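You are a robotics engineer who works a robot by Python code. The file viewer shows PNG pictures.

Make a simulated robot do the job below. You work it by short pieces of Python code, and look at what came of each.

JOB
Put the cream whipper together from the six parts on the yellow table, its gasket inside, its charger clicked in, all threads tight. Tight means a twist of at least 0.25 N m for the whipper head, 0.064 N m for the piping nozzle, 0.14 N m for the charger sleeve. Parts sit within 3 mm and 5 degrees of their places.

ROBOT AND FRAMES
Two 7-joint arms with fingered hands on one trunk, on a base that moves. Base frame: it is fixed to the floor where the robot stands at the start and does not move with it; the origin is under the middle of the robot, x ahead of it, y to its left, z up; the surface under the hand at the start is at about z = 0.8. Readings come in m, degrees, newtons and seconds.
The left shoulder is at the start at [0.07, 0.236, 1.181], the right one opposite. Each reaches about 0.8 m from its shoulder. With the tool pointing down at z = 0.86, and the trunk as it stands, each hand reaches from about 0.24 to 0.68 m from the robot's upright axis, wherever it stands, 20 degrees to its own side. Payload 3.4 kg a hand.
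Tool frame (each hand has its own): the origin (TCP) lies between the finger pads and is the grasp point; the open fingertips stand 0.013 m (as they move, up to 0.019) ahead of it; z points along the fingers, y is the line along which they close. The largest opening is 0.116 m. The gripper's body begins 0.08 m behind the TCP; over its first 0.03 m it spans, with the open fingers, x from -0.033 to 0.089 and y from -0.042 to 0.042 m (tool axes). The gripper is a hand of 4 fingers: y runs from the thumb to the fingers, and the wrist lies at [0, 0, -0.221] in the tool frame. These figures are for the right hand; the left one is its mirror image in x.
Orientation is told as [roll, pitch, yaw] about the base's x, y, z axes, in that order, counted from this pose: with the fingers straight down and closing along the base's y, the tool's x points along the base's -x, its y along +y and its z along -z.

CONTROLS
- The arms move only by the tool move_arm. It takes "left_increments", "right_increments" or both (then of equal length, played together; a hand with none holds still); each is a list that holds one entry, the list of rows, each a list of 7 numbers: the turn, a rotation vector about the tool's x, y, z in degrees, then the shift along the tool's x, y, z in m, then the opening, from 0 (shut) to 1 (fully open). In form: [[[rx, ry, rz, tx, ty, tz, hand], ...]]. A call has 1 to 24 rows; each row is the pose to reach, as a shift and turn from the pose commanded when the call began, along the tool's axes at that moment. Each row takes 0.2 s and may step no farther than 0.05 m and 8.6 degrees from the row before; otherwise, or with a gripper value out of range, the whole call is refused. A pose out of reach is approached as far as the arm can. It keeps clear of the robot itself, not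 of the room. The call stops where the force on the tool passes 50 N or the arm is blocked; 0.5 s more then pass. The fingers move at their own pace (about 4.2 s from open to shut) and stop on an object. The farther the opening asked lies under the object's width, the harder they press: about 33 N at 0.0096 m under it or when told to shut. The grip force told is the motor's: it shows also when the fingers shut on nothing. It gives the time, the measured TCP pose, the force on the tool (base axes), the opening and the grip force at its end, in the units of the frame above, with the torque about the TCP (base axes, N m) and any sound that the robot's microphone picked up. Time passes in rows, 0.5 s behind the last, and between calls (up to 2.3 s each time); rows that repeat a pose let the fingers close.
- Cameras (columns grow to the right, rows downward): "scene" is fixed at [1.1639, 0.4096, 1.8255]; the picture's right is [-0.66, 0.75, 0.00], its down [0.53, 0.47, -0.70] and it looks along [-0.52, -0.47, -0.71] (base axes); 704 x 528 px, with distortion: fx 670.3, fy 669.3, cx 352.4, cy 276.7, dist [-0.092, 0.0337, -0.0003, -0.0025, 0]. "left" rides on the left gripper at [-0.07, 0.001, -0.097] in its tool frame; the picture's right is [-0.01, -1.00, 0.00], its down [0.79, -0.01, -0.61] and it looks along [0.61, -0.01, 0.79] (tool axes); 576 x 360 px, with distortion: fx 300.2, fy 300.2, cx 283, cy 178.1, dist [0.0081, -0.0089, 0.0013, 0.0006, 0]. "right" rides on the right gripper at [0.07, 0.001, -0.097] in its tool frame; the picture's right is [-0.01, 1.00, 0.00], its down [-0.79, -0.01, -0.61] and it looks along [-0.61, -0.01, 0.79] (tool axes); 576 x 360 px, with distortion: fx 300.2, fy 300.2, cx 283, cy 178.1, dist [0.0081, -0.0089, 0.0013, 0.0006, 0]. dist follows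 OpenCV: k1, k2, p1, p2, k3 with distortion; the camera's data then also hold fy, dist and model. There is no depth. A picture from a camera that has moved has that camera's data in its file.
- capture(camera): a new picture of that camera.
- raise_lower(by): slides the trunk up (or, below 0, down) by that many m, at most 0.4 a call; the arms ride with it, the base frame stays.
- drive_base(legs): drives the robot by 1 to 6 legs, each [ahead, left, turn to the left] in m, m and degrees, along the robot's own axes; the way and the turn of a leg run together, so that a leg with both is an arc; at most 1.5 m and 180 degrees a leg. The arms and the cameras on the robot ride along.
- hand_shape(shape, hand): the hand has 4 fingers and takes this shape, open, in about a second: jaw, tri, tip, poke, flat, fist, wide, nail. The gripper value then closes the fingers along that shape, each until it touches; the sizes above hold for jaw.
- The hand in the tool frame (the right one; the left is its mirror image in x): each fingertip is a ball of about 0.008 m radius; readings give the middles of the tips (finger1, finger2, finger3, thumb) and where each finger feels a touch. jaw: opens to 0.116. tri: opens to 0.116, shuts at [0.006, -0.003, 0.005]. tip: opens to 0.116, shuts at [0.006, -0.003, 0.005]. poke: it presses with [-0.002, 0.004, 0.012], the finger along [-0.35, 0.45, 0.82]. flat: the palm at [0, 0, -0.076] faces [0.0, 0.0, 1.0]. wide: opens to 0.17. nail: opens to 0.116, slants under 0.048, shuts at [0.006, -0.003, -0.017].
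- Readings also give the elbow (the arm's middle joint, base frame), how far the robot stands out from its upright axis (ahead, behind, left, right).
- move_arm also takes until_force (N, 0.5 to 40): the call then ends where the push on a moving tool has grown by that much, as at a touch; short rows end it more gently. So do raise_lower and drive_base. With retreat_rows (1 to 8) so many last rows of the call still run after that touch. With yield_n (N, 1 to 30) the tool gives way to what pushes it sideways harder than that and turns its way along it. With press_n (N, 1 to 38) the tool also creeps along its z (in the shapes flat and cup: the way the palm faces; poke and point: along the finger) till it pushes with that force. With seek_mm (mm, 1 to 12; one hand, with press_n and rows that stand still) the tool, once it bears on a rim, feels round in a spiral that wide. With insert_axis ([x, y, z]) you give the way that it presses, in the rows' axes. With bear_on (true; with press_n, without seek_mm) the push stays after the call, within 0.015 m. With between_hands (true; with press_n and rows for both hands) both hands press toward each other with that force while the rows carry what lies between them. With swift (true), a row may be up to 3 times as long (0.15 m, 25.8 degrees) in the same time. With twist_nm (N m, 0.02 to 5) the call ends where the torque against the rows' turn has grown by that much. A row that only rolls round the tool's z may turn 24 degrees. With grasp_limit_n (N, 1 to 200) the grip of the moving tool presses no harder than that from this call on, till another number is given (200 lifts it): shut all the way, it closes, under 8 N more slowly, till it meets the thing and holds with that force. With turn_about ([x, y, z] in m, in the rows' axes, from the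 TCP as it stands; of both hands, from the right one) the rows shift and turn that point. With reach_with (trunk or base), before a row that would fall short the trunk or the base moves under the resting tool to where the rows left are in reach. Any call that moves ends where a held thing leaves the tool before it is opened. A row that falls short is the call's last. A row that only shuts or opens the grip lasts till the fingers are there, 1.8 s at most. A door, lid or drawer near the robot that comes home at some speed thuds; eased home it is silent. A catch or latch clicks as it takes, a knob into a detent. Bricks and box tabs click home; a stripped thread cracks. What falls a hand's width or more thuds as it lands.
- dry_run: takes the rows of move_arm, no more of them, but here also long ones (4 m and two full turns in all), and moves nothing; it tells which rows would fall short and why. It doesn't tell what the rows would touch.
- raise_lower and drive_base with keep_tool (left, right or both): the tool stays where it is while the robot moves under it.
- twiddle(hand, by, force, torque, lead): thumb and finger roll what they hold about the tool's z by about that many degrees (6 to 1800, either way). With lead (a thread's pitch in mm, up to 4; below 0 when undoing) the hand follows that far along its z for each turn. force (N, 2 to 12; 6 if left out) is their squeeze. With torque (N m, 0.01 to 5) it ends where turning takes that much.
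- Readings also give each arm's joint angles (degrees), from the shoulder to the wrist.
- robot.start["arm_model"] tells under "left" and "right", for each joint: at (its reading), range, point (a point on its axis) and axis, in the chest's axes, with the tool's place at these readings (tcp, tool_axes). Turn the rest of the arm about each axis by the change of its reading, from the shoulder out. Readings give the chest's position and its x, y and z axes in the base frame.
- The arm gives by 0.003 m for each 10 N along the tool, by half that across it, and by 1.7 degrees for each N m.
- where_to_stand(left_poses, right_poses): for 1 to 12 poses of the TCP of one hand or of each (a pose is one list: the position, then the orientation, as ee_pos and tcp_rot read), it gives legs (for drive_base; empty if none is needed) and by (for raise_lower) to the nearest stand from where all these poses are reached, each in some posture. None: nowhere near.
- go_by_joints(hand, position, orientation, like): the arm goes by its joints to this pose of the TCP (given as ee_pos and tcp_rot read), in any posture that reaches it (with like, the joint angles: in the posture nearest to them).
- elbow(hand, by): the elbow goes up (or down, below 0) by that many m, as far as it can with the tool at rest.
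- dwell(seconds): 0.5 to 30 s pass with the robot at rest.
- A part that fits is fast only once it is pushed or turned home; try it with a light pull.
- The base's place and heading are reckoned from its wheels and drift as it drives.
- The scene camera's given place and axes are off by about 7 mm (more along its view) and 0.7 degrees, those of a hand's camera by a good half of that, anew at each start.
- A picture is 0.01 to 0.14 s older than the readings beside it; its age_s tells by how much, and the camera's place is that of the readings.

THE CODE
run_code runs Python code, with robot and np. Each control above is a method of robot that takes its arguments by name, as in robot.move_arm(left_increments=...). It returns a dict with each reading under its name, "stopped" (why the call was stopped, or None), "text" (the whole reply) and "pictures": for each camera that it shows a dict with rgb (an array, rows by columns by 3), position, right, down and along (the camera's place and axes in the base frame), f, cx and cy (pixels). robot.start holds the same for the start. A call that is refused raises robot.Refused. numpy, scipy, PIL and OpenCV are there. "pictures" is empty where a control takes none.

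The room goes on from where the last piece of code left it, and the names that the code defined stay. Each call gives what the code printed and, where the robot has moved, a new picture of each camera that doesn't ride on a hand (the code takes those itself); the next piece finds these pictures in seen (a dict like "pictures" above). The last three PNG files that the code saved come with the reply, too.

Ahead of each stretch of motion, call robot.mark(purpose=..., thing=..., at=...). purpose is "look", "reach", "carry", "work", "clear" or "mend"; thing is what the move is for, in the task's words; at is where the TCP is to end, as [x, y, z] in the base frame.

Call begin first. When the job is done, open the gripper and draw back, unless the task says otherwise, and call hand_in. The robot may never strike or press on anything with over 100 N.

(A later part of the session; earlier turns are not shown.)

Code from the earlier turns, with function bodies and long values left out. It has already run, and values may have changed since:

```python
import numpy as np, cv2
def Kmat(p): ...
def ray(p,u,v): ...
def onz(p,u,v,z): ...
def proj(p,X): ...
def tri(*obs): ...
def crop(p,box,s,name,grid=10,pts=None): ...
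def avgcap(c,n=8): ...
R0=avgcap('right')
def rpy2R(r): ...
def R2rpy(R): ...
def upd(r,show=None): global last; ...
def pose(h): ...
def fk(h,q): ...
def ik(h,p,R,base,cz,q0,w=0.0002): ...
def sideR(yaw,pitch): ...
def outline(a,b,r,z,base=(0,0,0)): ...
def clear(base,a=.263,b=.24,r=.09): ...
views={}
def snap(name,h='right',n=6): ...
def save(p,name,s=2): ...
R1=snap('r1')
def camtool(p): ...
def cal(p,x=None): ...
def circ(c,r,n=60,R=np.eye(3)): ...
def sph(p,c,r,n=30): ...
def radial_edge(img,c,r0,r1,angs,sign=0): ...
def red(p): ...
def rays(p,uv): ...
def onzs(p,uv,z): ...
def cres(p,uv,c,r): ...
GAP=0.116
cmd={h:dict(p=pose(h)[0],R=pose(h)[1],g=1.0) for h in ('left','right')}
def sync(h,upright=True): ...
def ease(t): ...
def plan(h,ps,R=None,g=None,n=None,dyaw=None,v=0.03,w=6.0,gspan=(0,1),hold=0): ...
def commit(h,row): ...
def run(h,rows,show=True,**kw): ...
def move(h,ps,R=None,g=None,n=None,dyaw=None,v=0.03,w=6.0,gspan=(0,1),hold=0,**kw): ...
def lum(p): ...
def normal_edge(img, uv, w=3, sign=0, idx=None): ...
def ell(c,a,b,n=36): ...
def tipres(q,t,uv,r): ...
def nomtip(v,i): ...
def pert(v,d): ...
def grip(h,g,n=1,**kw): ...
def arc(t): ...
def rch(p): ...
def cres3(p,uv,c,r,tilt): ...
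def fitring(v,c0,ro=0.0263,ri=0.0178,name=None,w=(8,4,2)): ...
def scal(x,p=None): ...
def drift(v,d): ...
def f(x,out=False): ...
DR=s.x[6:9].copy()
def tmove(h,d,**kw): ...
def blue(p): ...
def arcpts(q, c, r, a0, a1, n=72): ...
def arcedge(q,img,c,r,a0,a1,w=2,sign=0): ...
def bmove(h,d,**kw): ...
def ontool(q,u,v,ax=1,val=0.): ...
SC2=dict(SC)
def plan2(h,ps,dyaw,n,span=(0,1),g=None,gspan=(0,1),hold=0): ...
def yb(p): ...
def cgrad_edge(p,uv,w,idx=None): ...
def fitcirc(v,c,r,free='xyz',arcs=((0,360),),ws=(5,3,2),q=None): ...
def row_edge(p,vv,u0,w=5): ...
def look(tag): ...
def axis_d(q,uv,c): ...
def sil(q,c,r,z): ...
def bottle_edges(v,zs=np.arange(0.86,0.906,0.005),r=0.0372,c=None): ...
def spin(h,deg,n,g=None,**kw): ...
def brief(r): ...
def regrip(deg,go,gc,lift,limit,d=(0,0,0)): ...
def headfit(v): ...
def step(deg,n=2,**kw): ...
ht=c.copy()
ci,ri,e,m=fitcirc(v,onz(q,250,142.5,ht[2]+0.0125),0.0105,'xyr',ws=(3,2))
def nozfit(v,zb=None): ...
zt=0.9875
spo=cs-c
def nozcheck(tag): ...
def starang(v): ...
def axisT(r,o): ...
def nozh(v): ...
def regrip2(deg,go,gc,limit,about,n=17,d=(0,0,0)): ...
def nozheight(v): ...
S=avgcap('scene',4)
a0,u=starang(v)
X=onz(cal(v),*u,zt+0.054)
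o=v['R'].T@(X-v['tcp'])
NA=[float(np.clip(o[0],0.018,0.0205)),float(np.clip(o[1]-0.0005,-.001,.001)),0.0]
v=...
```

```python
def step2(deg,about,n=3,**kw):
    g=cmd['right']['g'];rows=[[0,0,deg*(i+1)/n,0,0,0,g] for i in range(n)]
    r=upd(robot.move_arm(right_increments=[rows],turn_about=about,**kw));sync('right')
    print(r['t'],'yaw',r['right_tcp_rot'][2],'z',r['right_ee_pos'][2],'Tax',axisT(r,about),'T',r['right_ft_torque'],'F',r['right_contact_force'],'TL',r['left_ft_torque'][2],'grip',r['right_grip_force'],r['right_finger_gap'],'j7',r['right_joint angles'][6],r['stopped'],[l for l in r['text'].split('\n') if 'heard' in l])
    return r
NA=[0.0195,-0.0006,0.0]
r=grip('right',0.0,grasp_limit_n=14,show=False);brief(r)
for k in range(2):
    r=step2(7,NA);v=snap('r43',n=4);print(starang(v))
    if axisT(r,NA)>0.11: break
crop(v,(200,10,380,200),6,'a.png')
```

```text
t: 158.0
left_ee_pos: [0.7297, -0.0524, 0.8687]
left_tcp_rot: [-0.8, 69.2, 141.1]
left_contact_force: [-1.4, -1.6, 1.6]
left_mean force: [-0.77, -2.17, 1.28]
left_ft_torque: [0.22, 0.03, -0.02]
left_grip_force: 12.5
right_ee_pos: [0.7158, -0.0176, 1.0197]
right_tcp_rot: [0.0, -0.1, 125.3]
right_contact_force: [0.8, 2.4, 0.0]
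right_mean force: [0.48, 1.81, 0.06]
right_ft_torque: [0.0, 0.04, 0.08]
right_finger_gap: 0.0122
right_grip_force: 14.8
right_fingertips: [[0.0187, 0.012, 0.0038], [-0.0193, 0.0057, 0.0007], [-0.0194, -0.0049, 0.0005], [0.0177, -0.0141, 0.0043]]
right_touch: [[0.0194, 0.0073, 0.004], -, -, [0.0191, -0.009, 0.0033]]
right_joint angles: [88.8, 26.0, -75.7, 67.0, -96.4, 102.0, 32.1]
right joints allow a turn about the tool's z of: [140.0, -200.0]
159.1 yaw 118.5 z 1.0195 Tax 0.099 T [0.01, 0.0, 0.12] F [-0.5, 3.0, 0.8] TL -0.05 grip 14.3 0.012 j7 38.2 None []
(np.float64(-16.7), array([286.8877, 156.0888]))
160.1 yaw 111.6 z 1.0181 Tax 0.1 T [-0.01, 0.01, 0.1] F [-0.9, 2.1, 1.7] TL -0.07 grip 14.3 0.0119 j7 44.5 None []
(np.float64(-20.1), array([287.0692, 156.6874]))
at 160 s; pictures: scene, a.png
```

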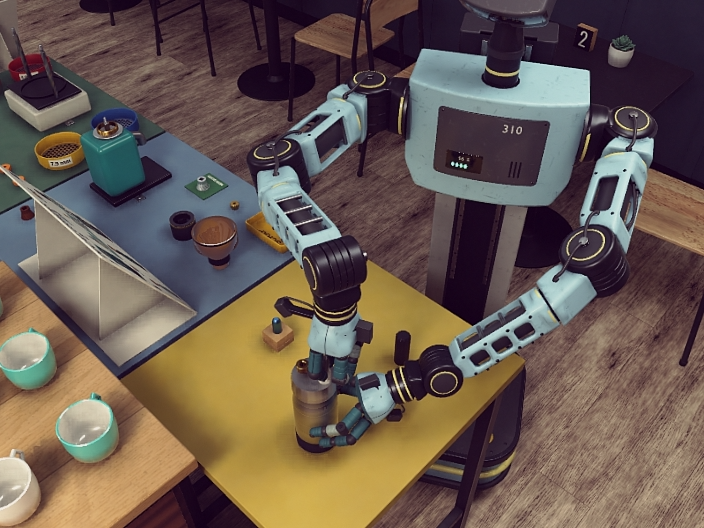

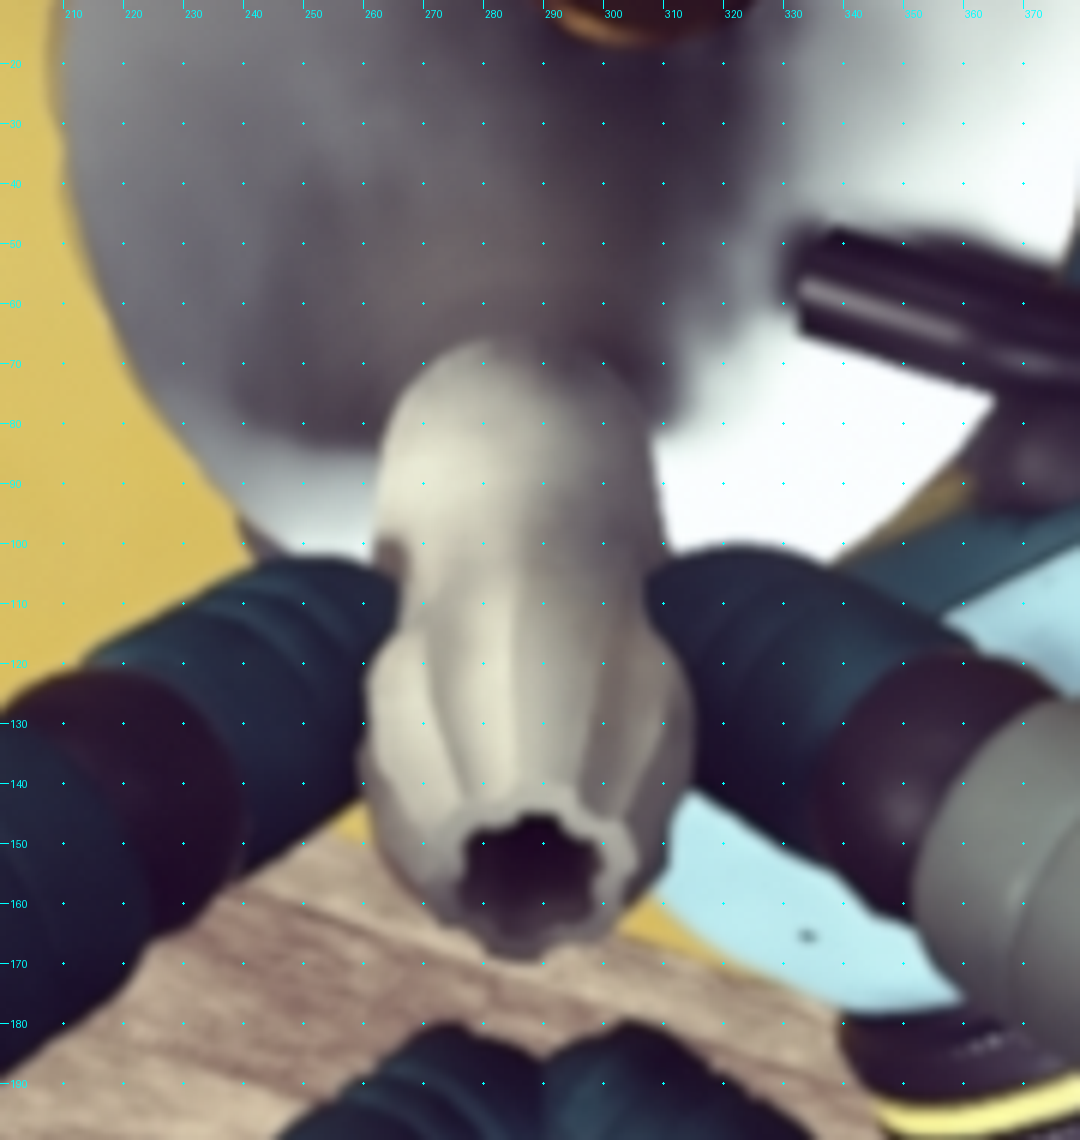

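```python
r=step2(5,NA);v=snap('r44',n=4);print(starang(v))
```

```text
161.3 yaw 106.6 z 1.0191 Tax 0.052 T [0.01, 0.0, 0.08] F [0.4, 3.3, 0.4] TL -0.04 grip 13.9 0.0112 j7 49.4 None []
(np.float64(-25.6), array([287.4407, 152.7046]))
at 161 s; pictures: scene
```

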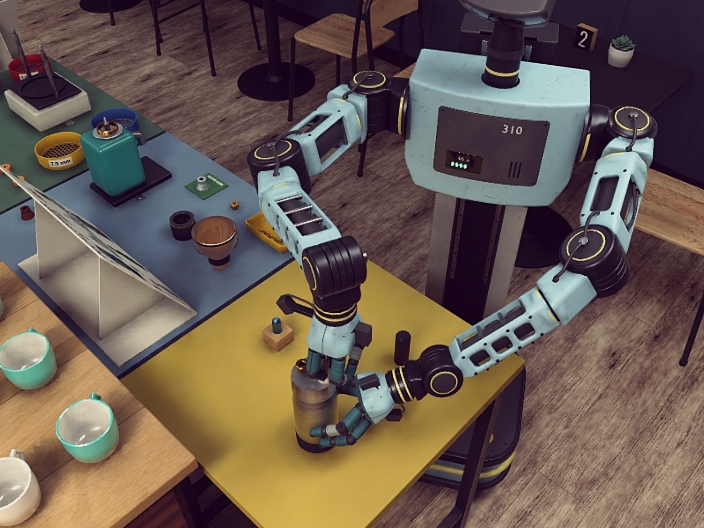

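```python
NA=[0.0198,-0.0006,0.0]
rows=[[0,0,0,0.0004,-0.0002,0,0.0]]+[[0,0,2.5*i,0.0007,-0.0003,0,0.0] for i in range(1,5)]
r=upd(robot.move_arm(right_increments=[rows],turn_about=NA,grasp_limit_n=21));sync('right');brief(r);print(axisT(r,NA))
v=snap('r45',n=4);print(starang(v));crop(v,(200,10,380,200),6,'a.png')
```

```text
t: 163.0
left_ee_pos: [0.7295, -0.0528, 0.8693]
left_tcp_rot: [-0.8, 69.2, 140.7]
left_contact_force: [0.5, -2.8, 0.3]
left_ft_torque: [0.23, 0.01, -0.07]
left_grip_force: 12.6
right_ee_pos: [0.7241, -0.0145, 1.0197]
right_tcp_rot: [0.2, -0.1, 96.5]
right_contact_force: [-1.1, 1.8, 0.0]
right_ft_torque: [-0.01, 0.03, 0.14]
right_finger_gap: 0.0113
right_grip_force: 21.0
right_fingertips: [[0.0187, 0.012, 0.0038], [-0.0189, 0.0047, 0.0024], [-0.0186, -0.0053, 0.0027], [0.018, -0.0135, 0.0036]]
right_touch: [[0.0204, 0.0073, 0.0037], -, -, [0.0188, -0.0081, 0.0033]]
right_joint angles: [89.0, 24.0, -75.3, 62.8, -97.5, 102.1, 58.5]
right joints allow a turn about the tool's z of: [110.0, -230.0]
0.156
(np.float64(29.5), array([288.7772, 151.6976]))
at 163 s; pictures: scene, a.png
```

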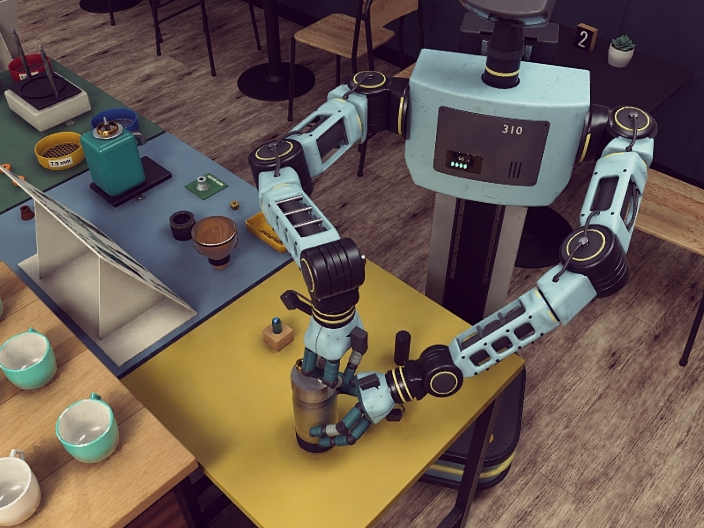

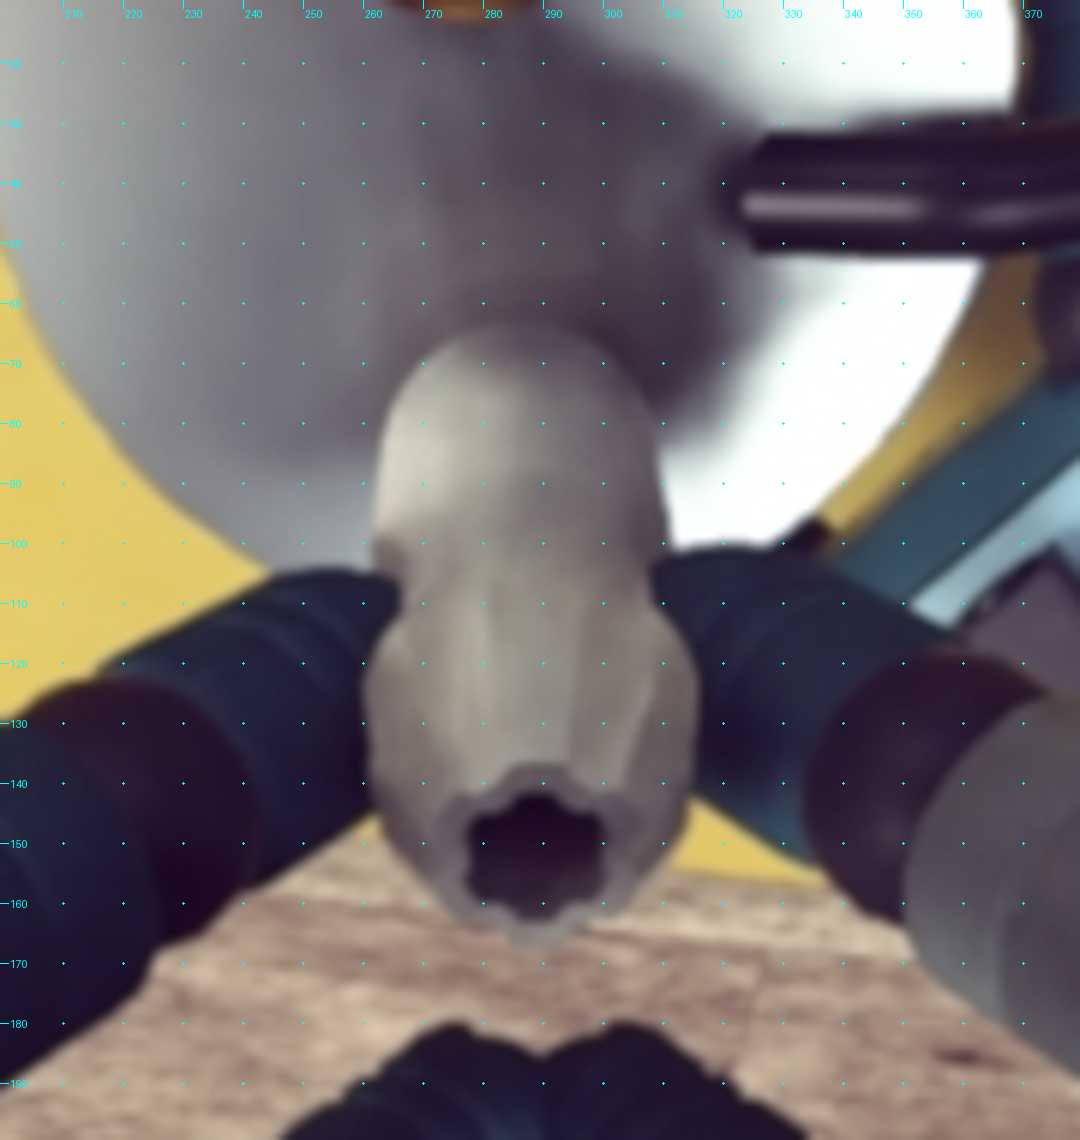

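```python
ch=tri((SC2,275.7,321),(cal(drift(R0,DR)),272,202.5),(cal(drift(R1,DR)),295,290.5));print(ch)
robot.mark(purpose='clear',thing='piping nozzle',at=[0.724,-0.015,1.07])
go=0.030/GAP;cmd['right']['g']=go
yaw0=R2rpy(cmd['right']['R'])[2];Rt=rpy2R([0,0,195]);tg=np.r_[0.6235,-0.267,0.886]-Rt@[0.019,0,0];p=cmd['right']['p']
rows=[[0,0,0,0,0,0,go]]+plan2('right',[p+[0,0,0.04],p+[-0.012,-0.04,0.058],[0.66,-0.19,1.04],[tg[0]+0.003,tg[1]+0.006,0.95],tg],195-yaw0,21,span=(0.26,1))
d=robot.dry_run(right_increments=[rows]);print(d['text'])
if 'fall short' not in d['text']:
    r=run('right',rows[:1],show=False)
    robot.mark(purpose='reach',thing='charger',at=[float(tg[0]),float(tg[1]),0.853])
    r=run('right',rows[1:],show=False);brief(r)
    v=snap('r46');crop(v,(200,10,380,200),6,'a.png');S=avgcap('scene',6);views['s46']=S;crop(S,(280,335,350,405),14,'c.png')
```

```text
(array([ 0.6237, -0.2671,  0.8593]), [0.0013, 0.0005, 0.0008])
every row is in reach
right fingertips at the last pose, as now bent (base frame): [[0.627, -0.278, 0.881], [0.588, -0.281, 0.883], [0.586, -0.272, 0.883], [0.62, -0.254, 0.882]]
t: 169.5
left_ee_pos: [0.7293, -0.0521, 0.8687]
left_tcp_rot: [-0.4, 69.1, 141.3]
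left_contact_force: [0.9, -0.2, 2.1]
left_ft_torque: [0.16, 0.12, -0.03]
left_grip_force: 13.2
right_ee_pos: [0.6043, -0.2729, 0.8837]
right_tcp_rot: [0.1, 0.1, -165.3]
right_contact_force: [0.0, 0.5, -0.2]
right_ft_torque: [0.01, -0.02, -0.01]
right_finger_gap: 0.0306
right_grip_force: 0.0
right_fingertips: [[0.0187, 0.0228, 0.0059], [-0.0189, 0.0227, 0.005], [-0.0195, -0.0232, 0.0043], [0.017, -0.0227, 0.0049]]
right_joint angles: [71.7, 86.0, -85.7, 125.8, -99.6, 79.5, -37.0]
right joints allow a turn about the tool's z of: [210.0, -130.0]
at 169 s; pictures: scene, a.png, c.png
```

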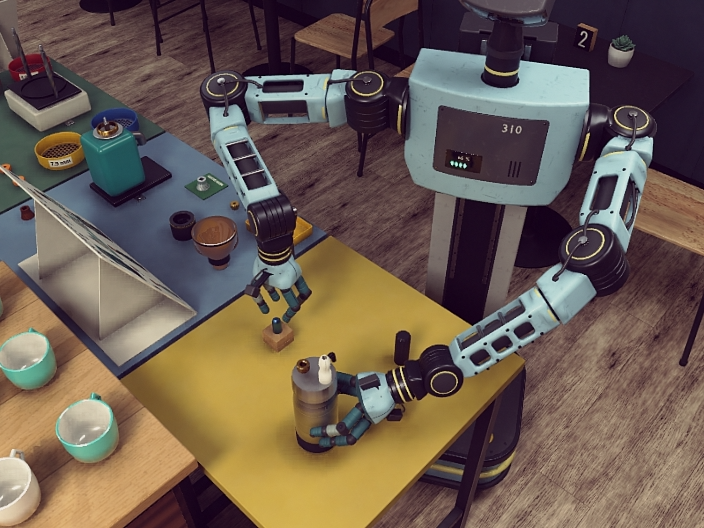

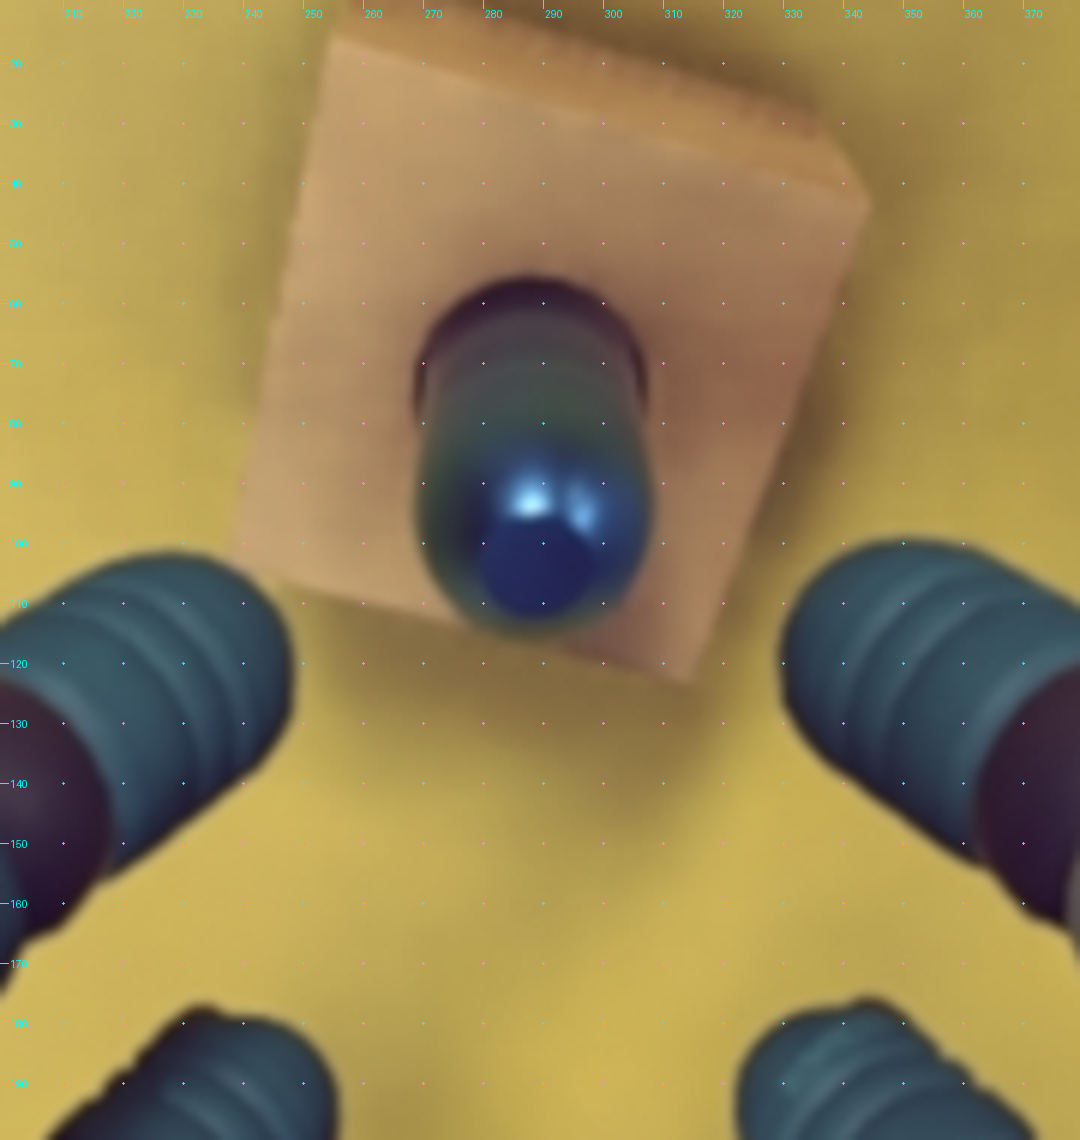

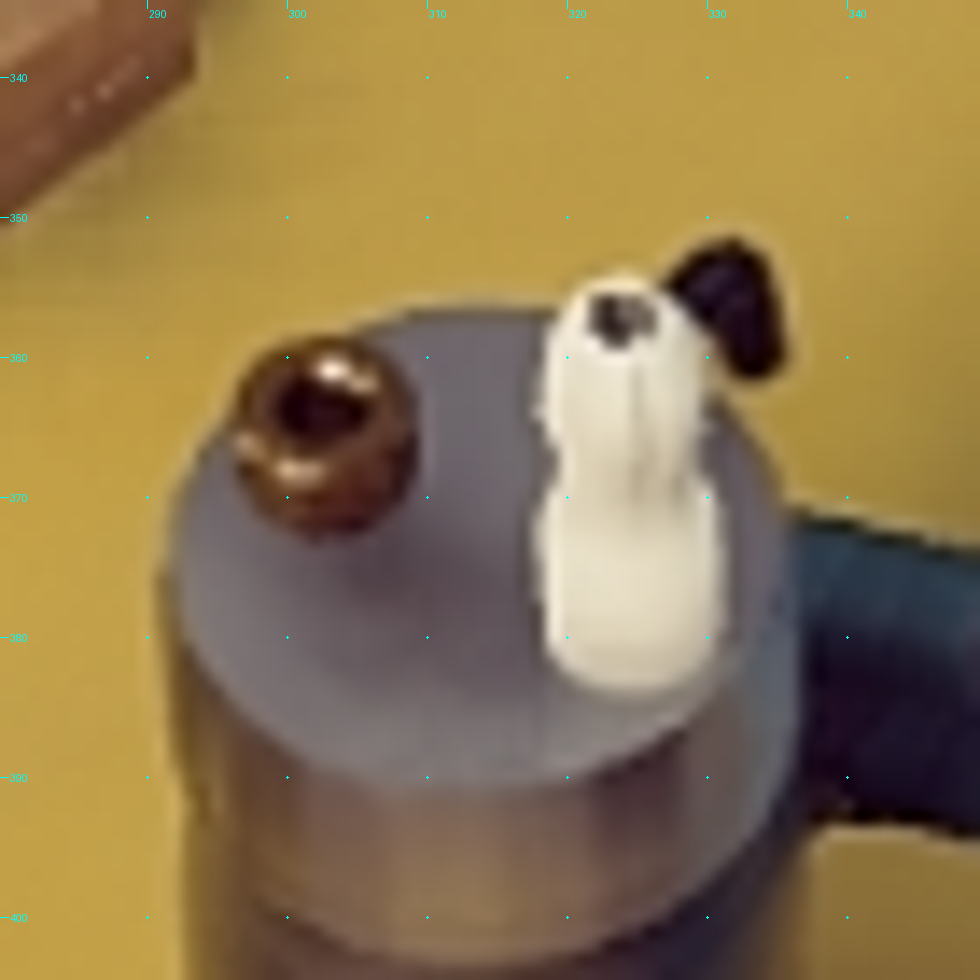

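```python
v=views['r46'];q=cal(v)
C=onzs(q,[(254.7,15.3),(345,43.3),(314.7,123.5),(237.5,104)],0.831);print(C.mean(0),np.linalg.norm(C-np.roll(C,1,0),axis=1))
chh,rh,e,m=fitcirc(v,C.mean(0),0.01,'xyr',arcs=((-100,100),),ws=(3,2));print('hole',chh,rh)
for z in (0.863,0.865,0.867):
    ct,rt,e2,m=fitcirc(v,onz(q,289,104,z),0.0043,'xyr',ws=(2,2));print(z,ct,rt)
print(tri((q,289,104),(SC2,275.5,319.3)))
Q1=cal(drift(R1,DR));
for uv in [(295,299.7)]:
    d=rays(Q1,[uv])[0];t=(ct[0]+0.0043-Q1['position'][0])/d[0];print(Q1['position']+t*d)
crop(v,(250,40,330,130),12,'a.png',pts=np.r_[e,e2]);crop(views['l2'],(0,0,50,80),12,'b.png')
```

```text
[ 0.6235 -0.268   0.831 ] [0.0441 0.0439 0.0439 0.0439]
hole [ 0.6231 -0.2682  0.831 ] 0.01004656800653174
0.863 [ 0.6221 -0.2685  0.863 ] 0.00398387813233628
0.865 [ 0.623  -0.2682  0.865 ] 0.0039159471021745825
0.867 [ 0.6238 -0.268   0.867 ] 0.003850518432577344
(array([ 0.6233, -0.2684,  0.8644]), [0.0005, 0.0005])
[ 0.6281 -0.2665  0.8657]
at 169 s; pictures: a.png, b.png
```

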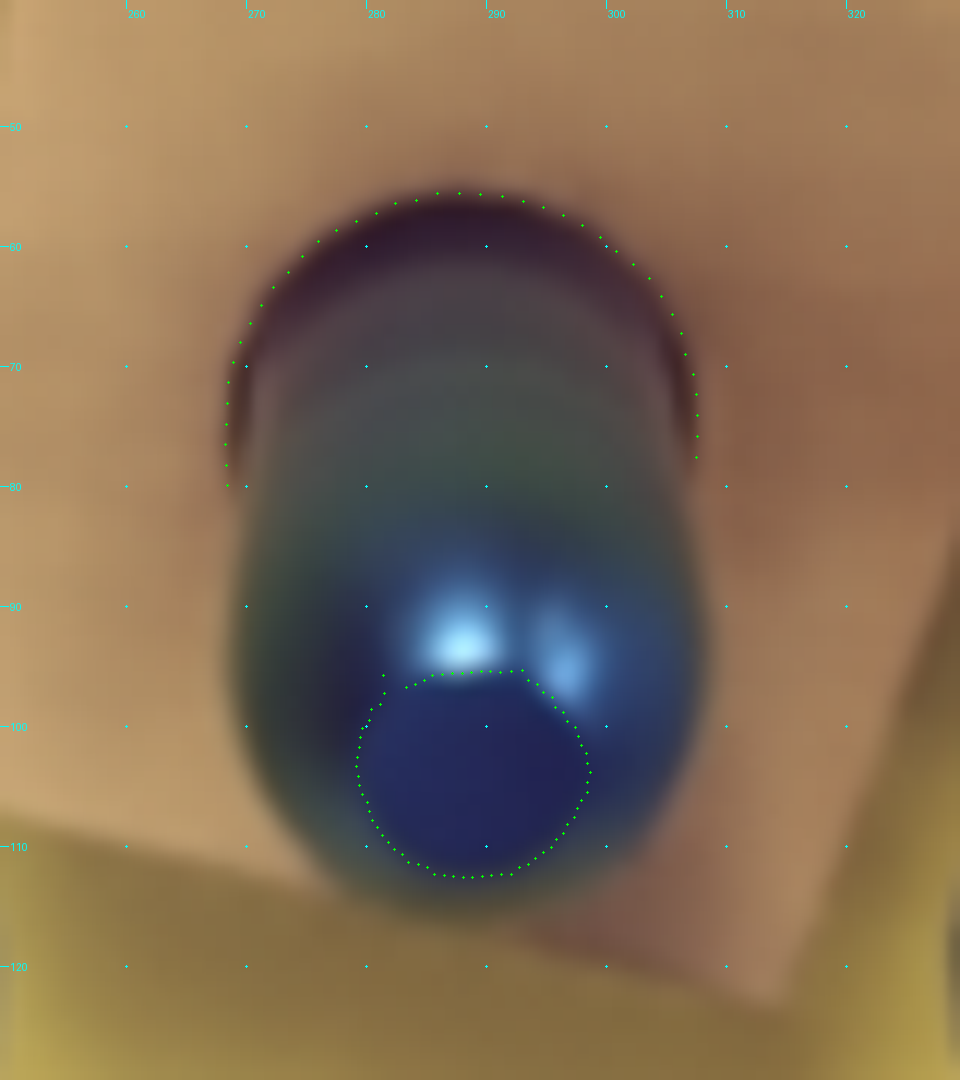

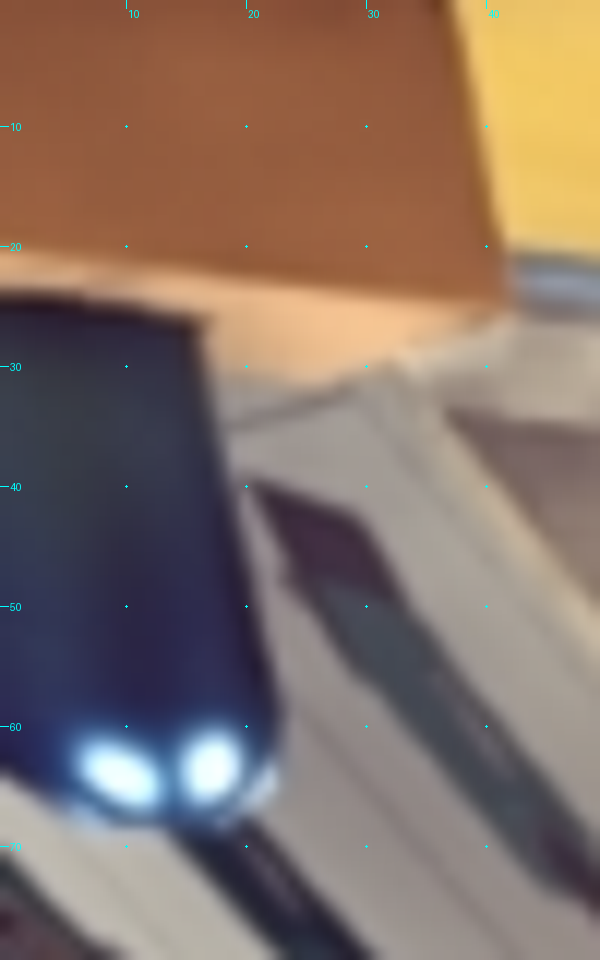

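```python
chg=np.array([0.6232,-0.2682,0.865]);p,R=pose('right');tgt=np.r_[chg[:2],0.8503]-R@[0.019,0.0004,0];d=tgt-p;print(d)
r=bmove('right',[[d[0]*0.9,d[1]*0.9,-0.012],d],g=0.027/GAP,n=6,gspan=(0.6,1),show=False);brief(r)
def chgtop(v,z):
    q=cal(v);ct,rt,e2,m=fitcirc(v,np.r_[(v['tcp']+v['R']@[0.019,0.0004,0])[:2],z],0.0039,'xy',ws=(5,3,2));return ct,v['R'].T@(ct-v['tcp']),e2
v=snap('r47',n=4);ct,o,e=chgtop(v,0.865);print(ct,o);crop(v,(220,20,360,200),6,'a.png',pts=e)
```

```text
[ 0.0004  0.0003 -0.0334]
t: 171.1
left_ee_pos: [0.7293, -0.0522, 0.8687]
left_tcp_rot: [-0.4, 69.1, 141.3]
left_contact_force: [0.9, -0.2, 1.6]
left_ft_torque: [0.19, 0.12, -0.06]
left_grip_force: 12.4
right_ee_pos: [0.6051, -0.2724, 0.8512]
right_tcp_rot: [0.1, 0.0, -165.3]
right_contact_force: [0.7, 0.2, -0.1]
right_ft_torque: [-0.02, 0.03, -0.04]
right_finger_gap: 0.0276
right_grip_force: 0.1
right_fingertips: [[0.0193, 0.0222, 0.0034], [-0.0188, 0.0224, 0.0048], [-0.0192, -0.0211, 0.0051], [0.0177, -0.0203, 0.0048]]
right_joint angles: [68.1, 83.9, -88.0, 123.3, -103.2, 74.9, -36.6]
right joints allow a turn about the tool's z of: [200.0, -130.0]
[ 0.6224 -0.2687  0.865 ] [ 0.0177  0.0009 -0.0138]
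at 171 s; pictures: scene, a.png
```

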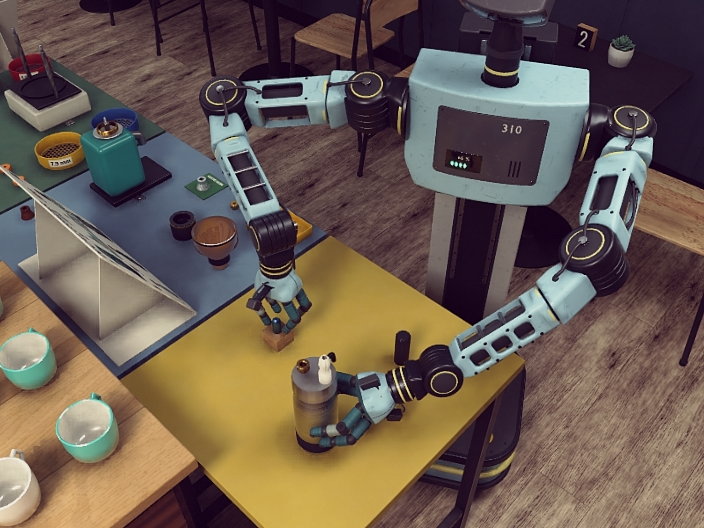

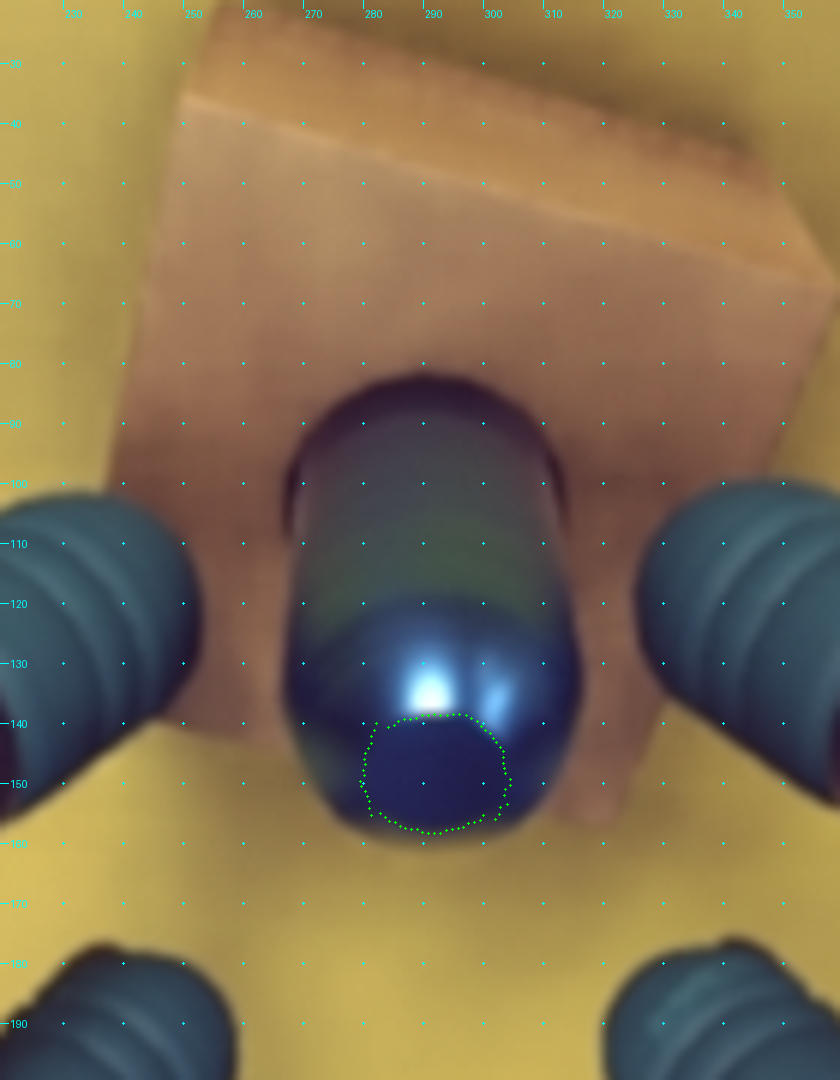

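```python
rows=[[0,0,0,-0.0005,0.0005,0,0.024/GAP],[0,0,0,-0.0005,0.0005,0,0.010/GAP]]
r=run('right',rows,grasp_limit_n=5,show=False);brief(r)
v=snap('r48',n=3);ct,o,e=chgtop(v,0.865);print(o)
if abs(o[0]-0.0185)<0.002:
    robot.mark(purpose='carry',thing='charger',at=[0.7414,-0.0915,1.04])
    r=tmove('right',[0,0,-0.045],n=6,show=False);brief(r)
    v=snap('r49',n=4);ct,o,e=chgtop(v,v['tcp'][2]+0.0142);print(o)
crop(v,(220,20,360,200),6,'a.png',pts=e);S=avgcap('scene',6);views['s49']=S;crop(S,(245,285,305,355),14,'c.png');vl=snap('l49','left',3);save(vl,'b.png')
```

```text
t: 172.5
left_ee_pos: [0.7293, -0.0521, 0.8687]
left_tcp_rot: [-0.2, 69.1, 141.5]
left_contact_force: [1.2, 0.2, -0.1]
left_ft_torque: [0.14, 0.14, -0.01]
left_grip_force: 12.1
right_ee_pos: [0.6049, -0.2725, 0.8508]
right_tcp_rot: [0.1, 0.0, -165.3]
right_contact_force: [-0.6, 0.2, 0.5]
right_ft_torque: [0.01, -0.03, 0.01]
right_finger_gap: 0.0114
right_grip_force: 5.1
right_fingertips: [[0.0189, 0.0153, 0.0043], [-0.0184, 0.0087, 0.0022], [-0.019, -0.0052, 0.0022], [0.0184, -0.0141, 0.0057]]
right_touch: [[0.0185, 0.0089, 0.0047], -, -, [0.0183, -0.0088, 0.0055]]
right_joint angles: [68.0, 84.0, -88.0, 123.3, -103.3, 74.8, -36.6]
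right joints allow a turn about the tool's z of: [200.0, -130.0]
[ 0.0175  0.0006 -0.0142]
t: 174.3
left_ee_pos: [0.7293, -0.0522, 0.8687]
left_tcp_rot: [-0.2, 69.1, 141.5]
left_contact_force: [0.7, 0.3, -0.5]
left_ft_torque: [0.13, 0.13, -0.02]
left_grip_force: 12.3
right_ee_pos: [0.6067, -0.2725, 0.8958]
right_tcp_rot: [0.1, 0.0, -165.3]
right_contact_force: [-0.2, -0.2, -0.4]
right_ft_torque: [0.04, 0.02, 0.01]
right_finger_gap: 0.0113
right_grip_force: 4.9
right_fingertips: [[0.0189, 0.0153, 0.0043], [-0.0184, 0.0087, 0.0022], [-0.019, -0.0052, 0.0022], [0.0184, -0.0141, 0.0057]]
right_touch: [[0.0196, 0.0079, 0.0044], -, -, [0.0186, -0.0078, 0.0051]]
right_joint angles: [71.6, 86.3, -83.3, 126.0, -98.0, 81.3, -37.5]
right joints allow a turn about the tool's z of: [210.0, -130.0]
[ 0.0176  0.0008 -0.0142]
at 174 s; pictures: scene, a.png, c.png, b.png
```

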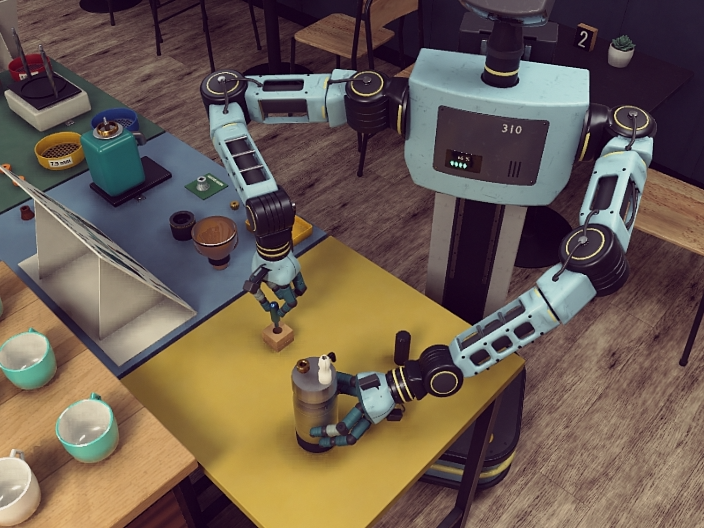

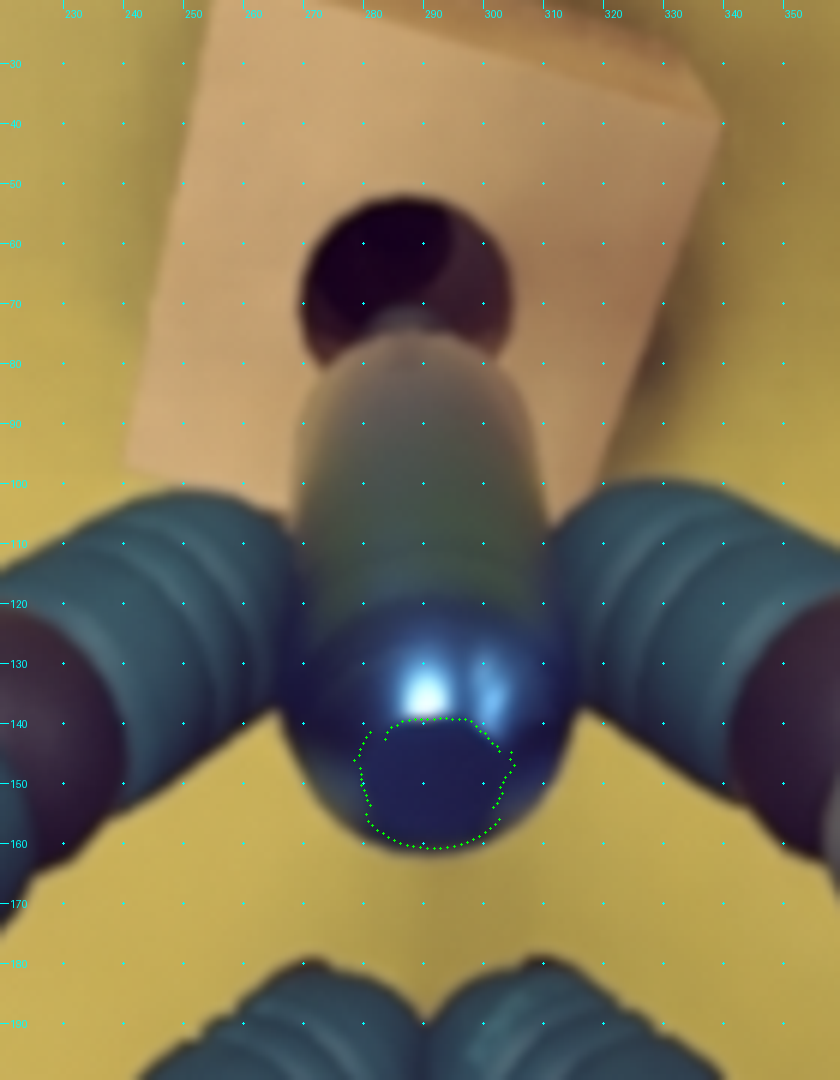

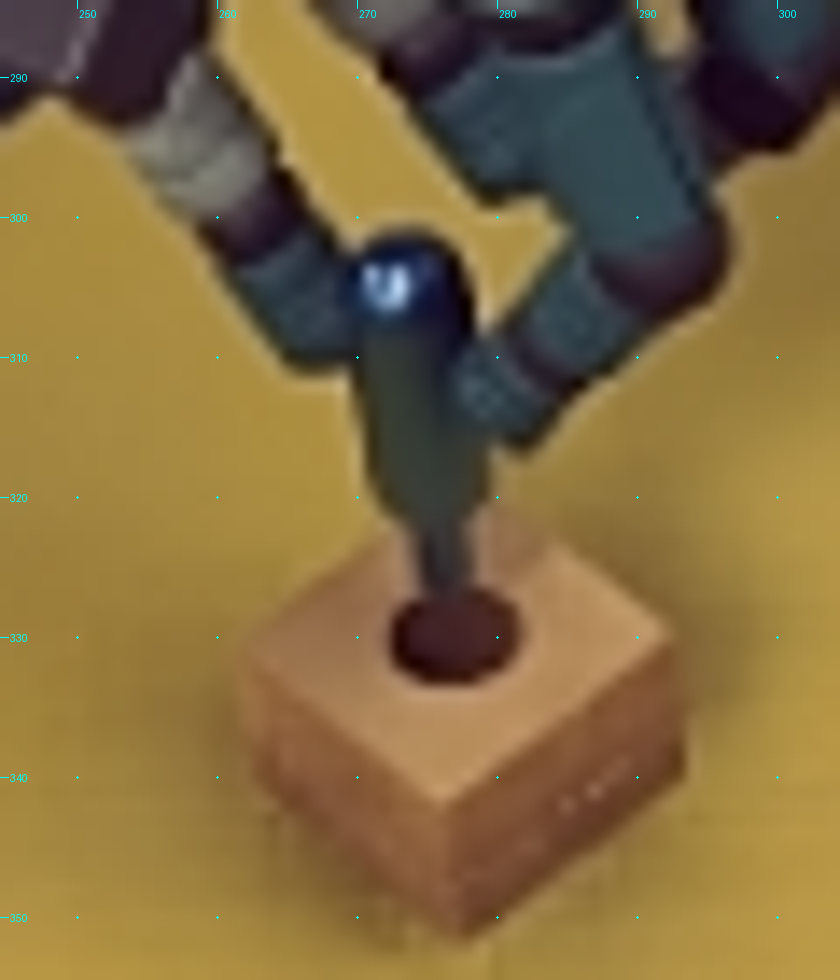

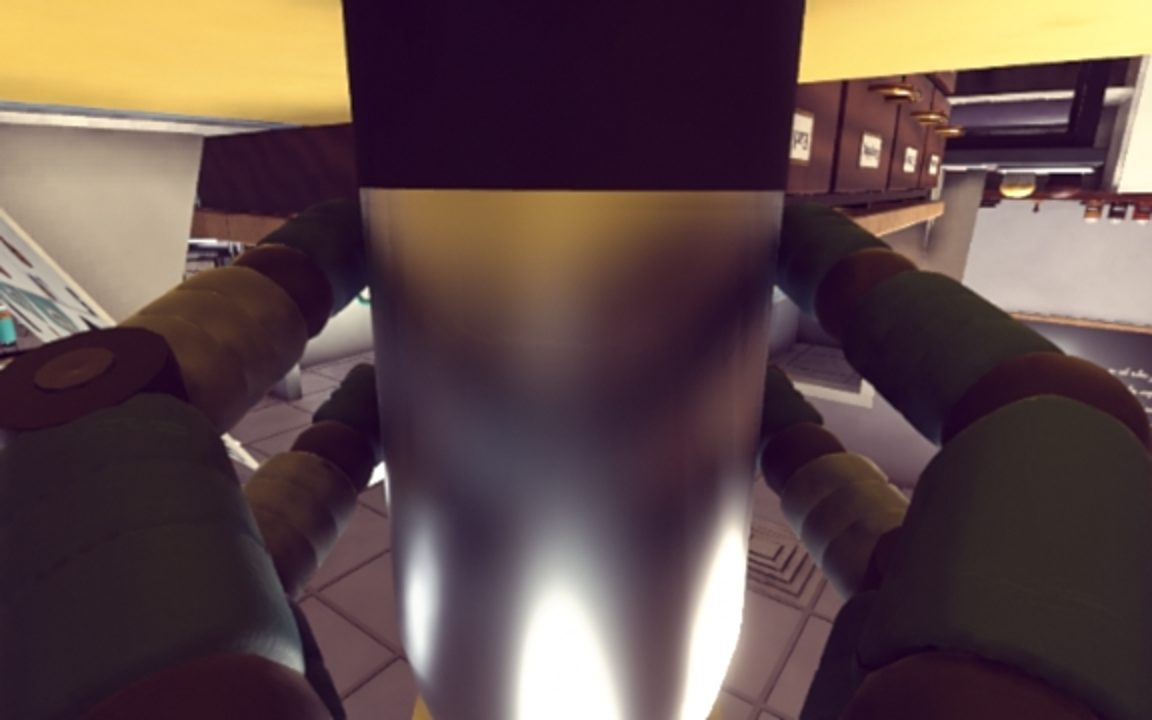

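```python
ino=ci-ht;ino[2]=0.0125;print(ino)
inl=np.array([0.7318,-0.054,0.987])+ino
Rt=rpy2R([0,0,-58]);tg=np.r_[inl[:2],1.062]-Rt@[0.018,0.0,0];p=cmd['right']['p']
rows=plan('right',[p+[0.015,0.02,0.09],[0.685,-0.19,1.066],tg],R=Rt,n=19)
d=robot.dry_run(right_increments=[rows]);print(d['text'])
if 'fall short' not in d['text']:
    r=run('right',rows,show=False);brief(r)
    v=snap('r50',n=6);ct,o,e=chgtop(v,v['tcp'][2]+0.0142);print(o)
    crop(v,(230,30,350,170),8,'a.png');S=avgcap('scene',6);views['s50']=S;crop(S,(275,325,345,395),14,'c.png')
```

```text
[ 0.0028 -0.0195  0.0125]
every row is in reach
right fingertips at the last pose, as now bent (base frame): [[0.748, -0.065, 1.056], [0.762, -0.101, 1.059], [0.75, -0.109, 1.059], [0.723, -0.081, 1.056]]
t: 178.7
left_ee_pos: [0.7297, -0.0521, 0.8686]
left_tcp_rot: [-0.2, 69.1, 141.5]
left_contact_force: [0.1, 0.0, 1.1]
left_ft_torque: [0.17, 0.12, 0.01]
left_grip_force: 12.2
right_ee_pos: [0.7464, -0.0918, 1.0613]
right_tcp_rot: [0.0, 0.2, -58.4]
right_contact_force: [0.6, -0.3, -0.1]
right_ft_torque: [0.01, -0.02, 0.01]
right_finger_gap: 0.0113
right_grip_force: 4.5
right_fingertips: [[0.0189, 0.0153, 0.0043], [-0.0184, 0.0087, 0.0022], [-0.019, -0.0052, 0.0022], [0.0184, -0.0141, 0.0057]]
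right_touch: [[0.0183, 0.0093, 0.0049], -, -, [0.018, -0.0082, 0.0051]]
right_joint angles: [94.6, 36.0, -77.0, 68.9, -92.2, 105.6, -151.5]
right joints allow a turn about the tool's z of: [320.0, -20.0]
[ 0.0177  0.0009 -0.0141]
at 179 s; pictures: scene, a.png, c.png
```

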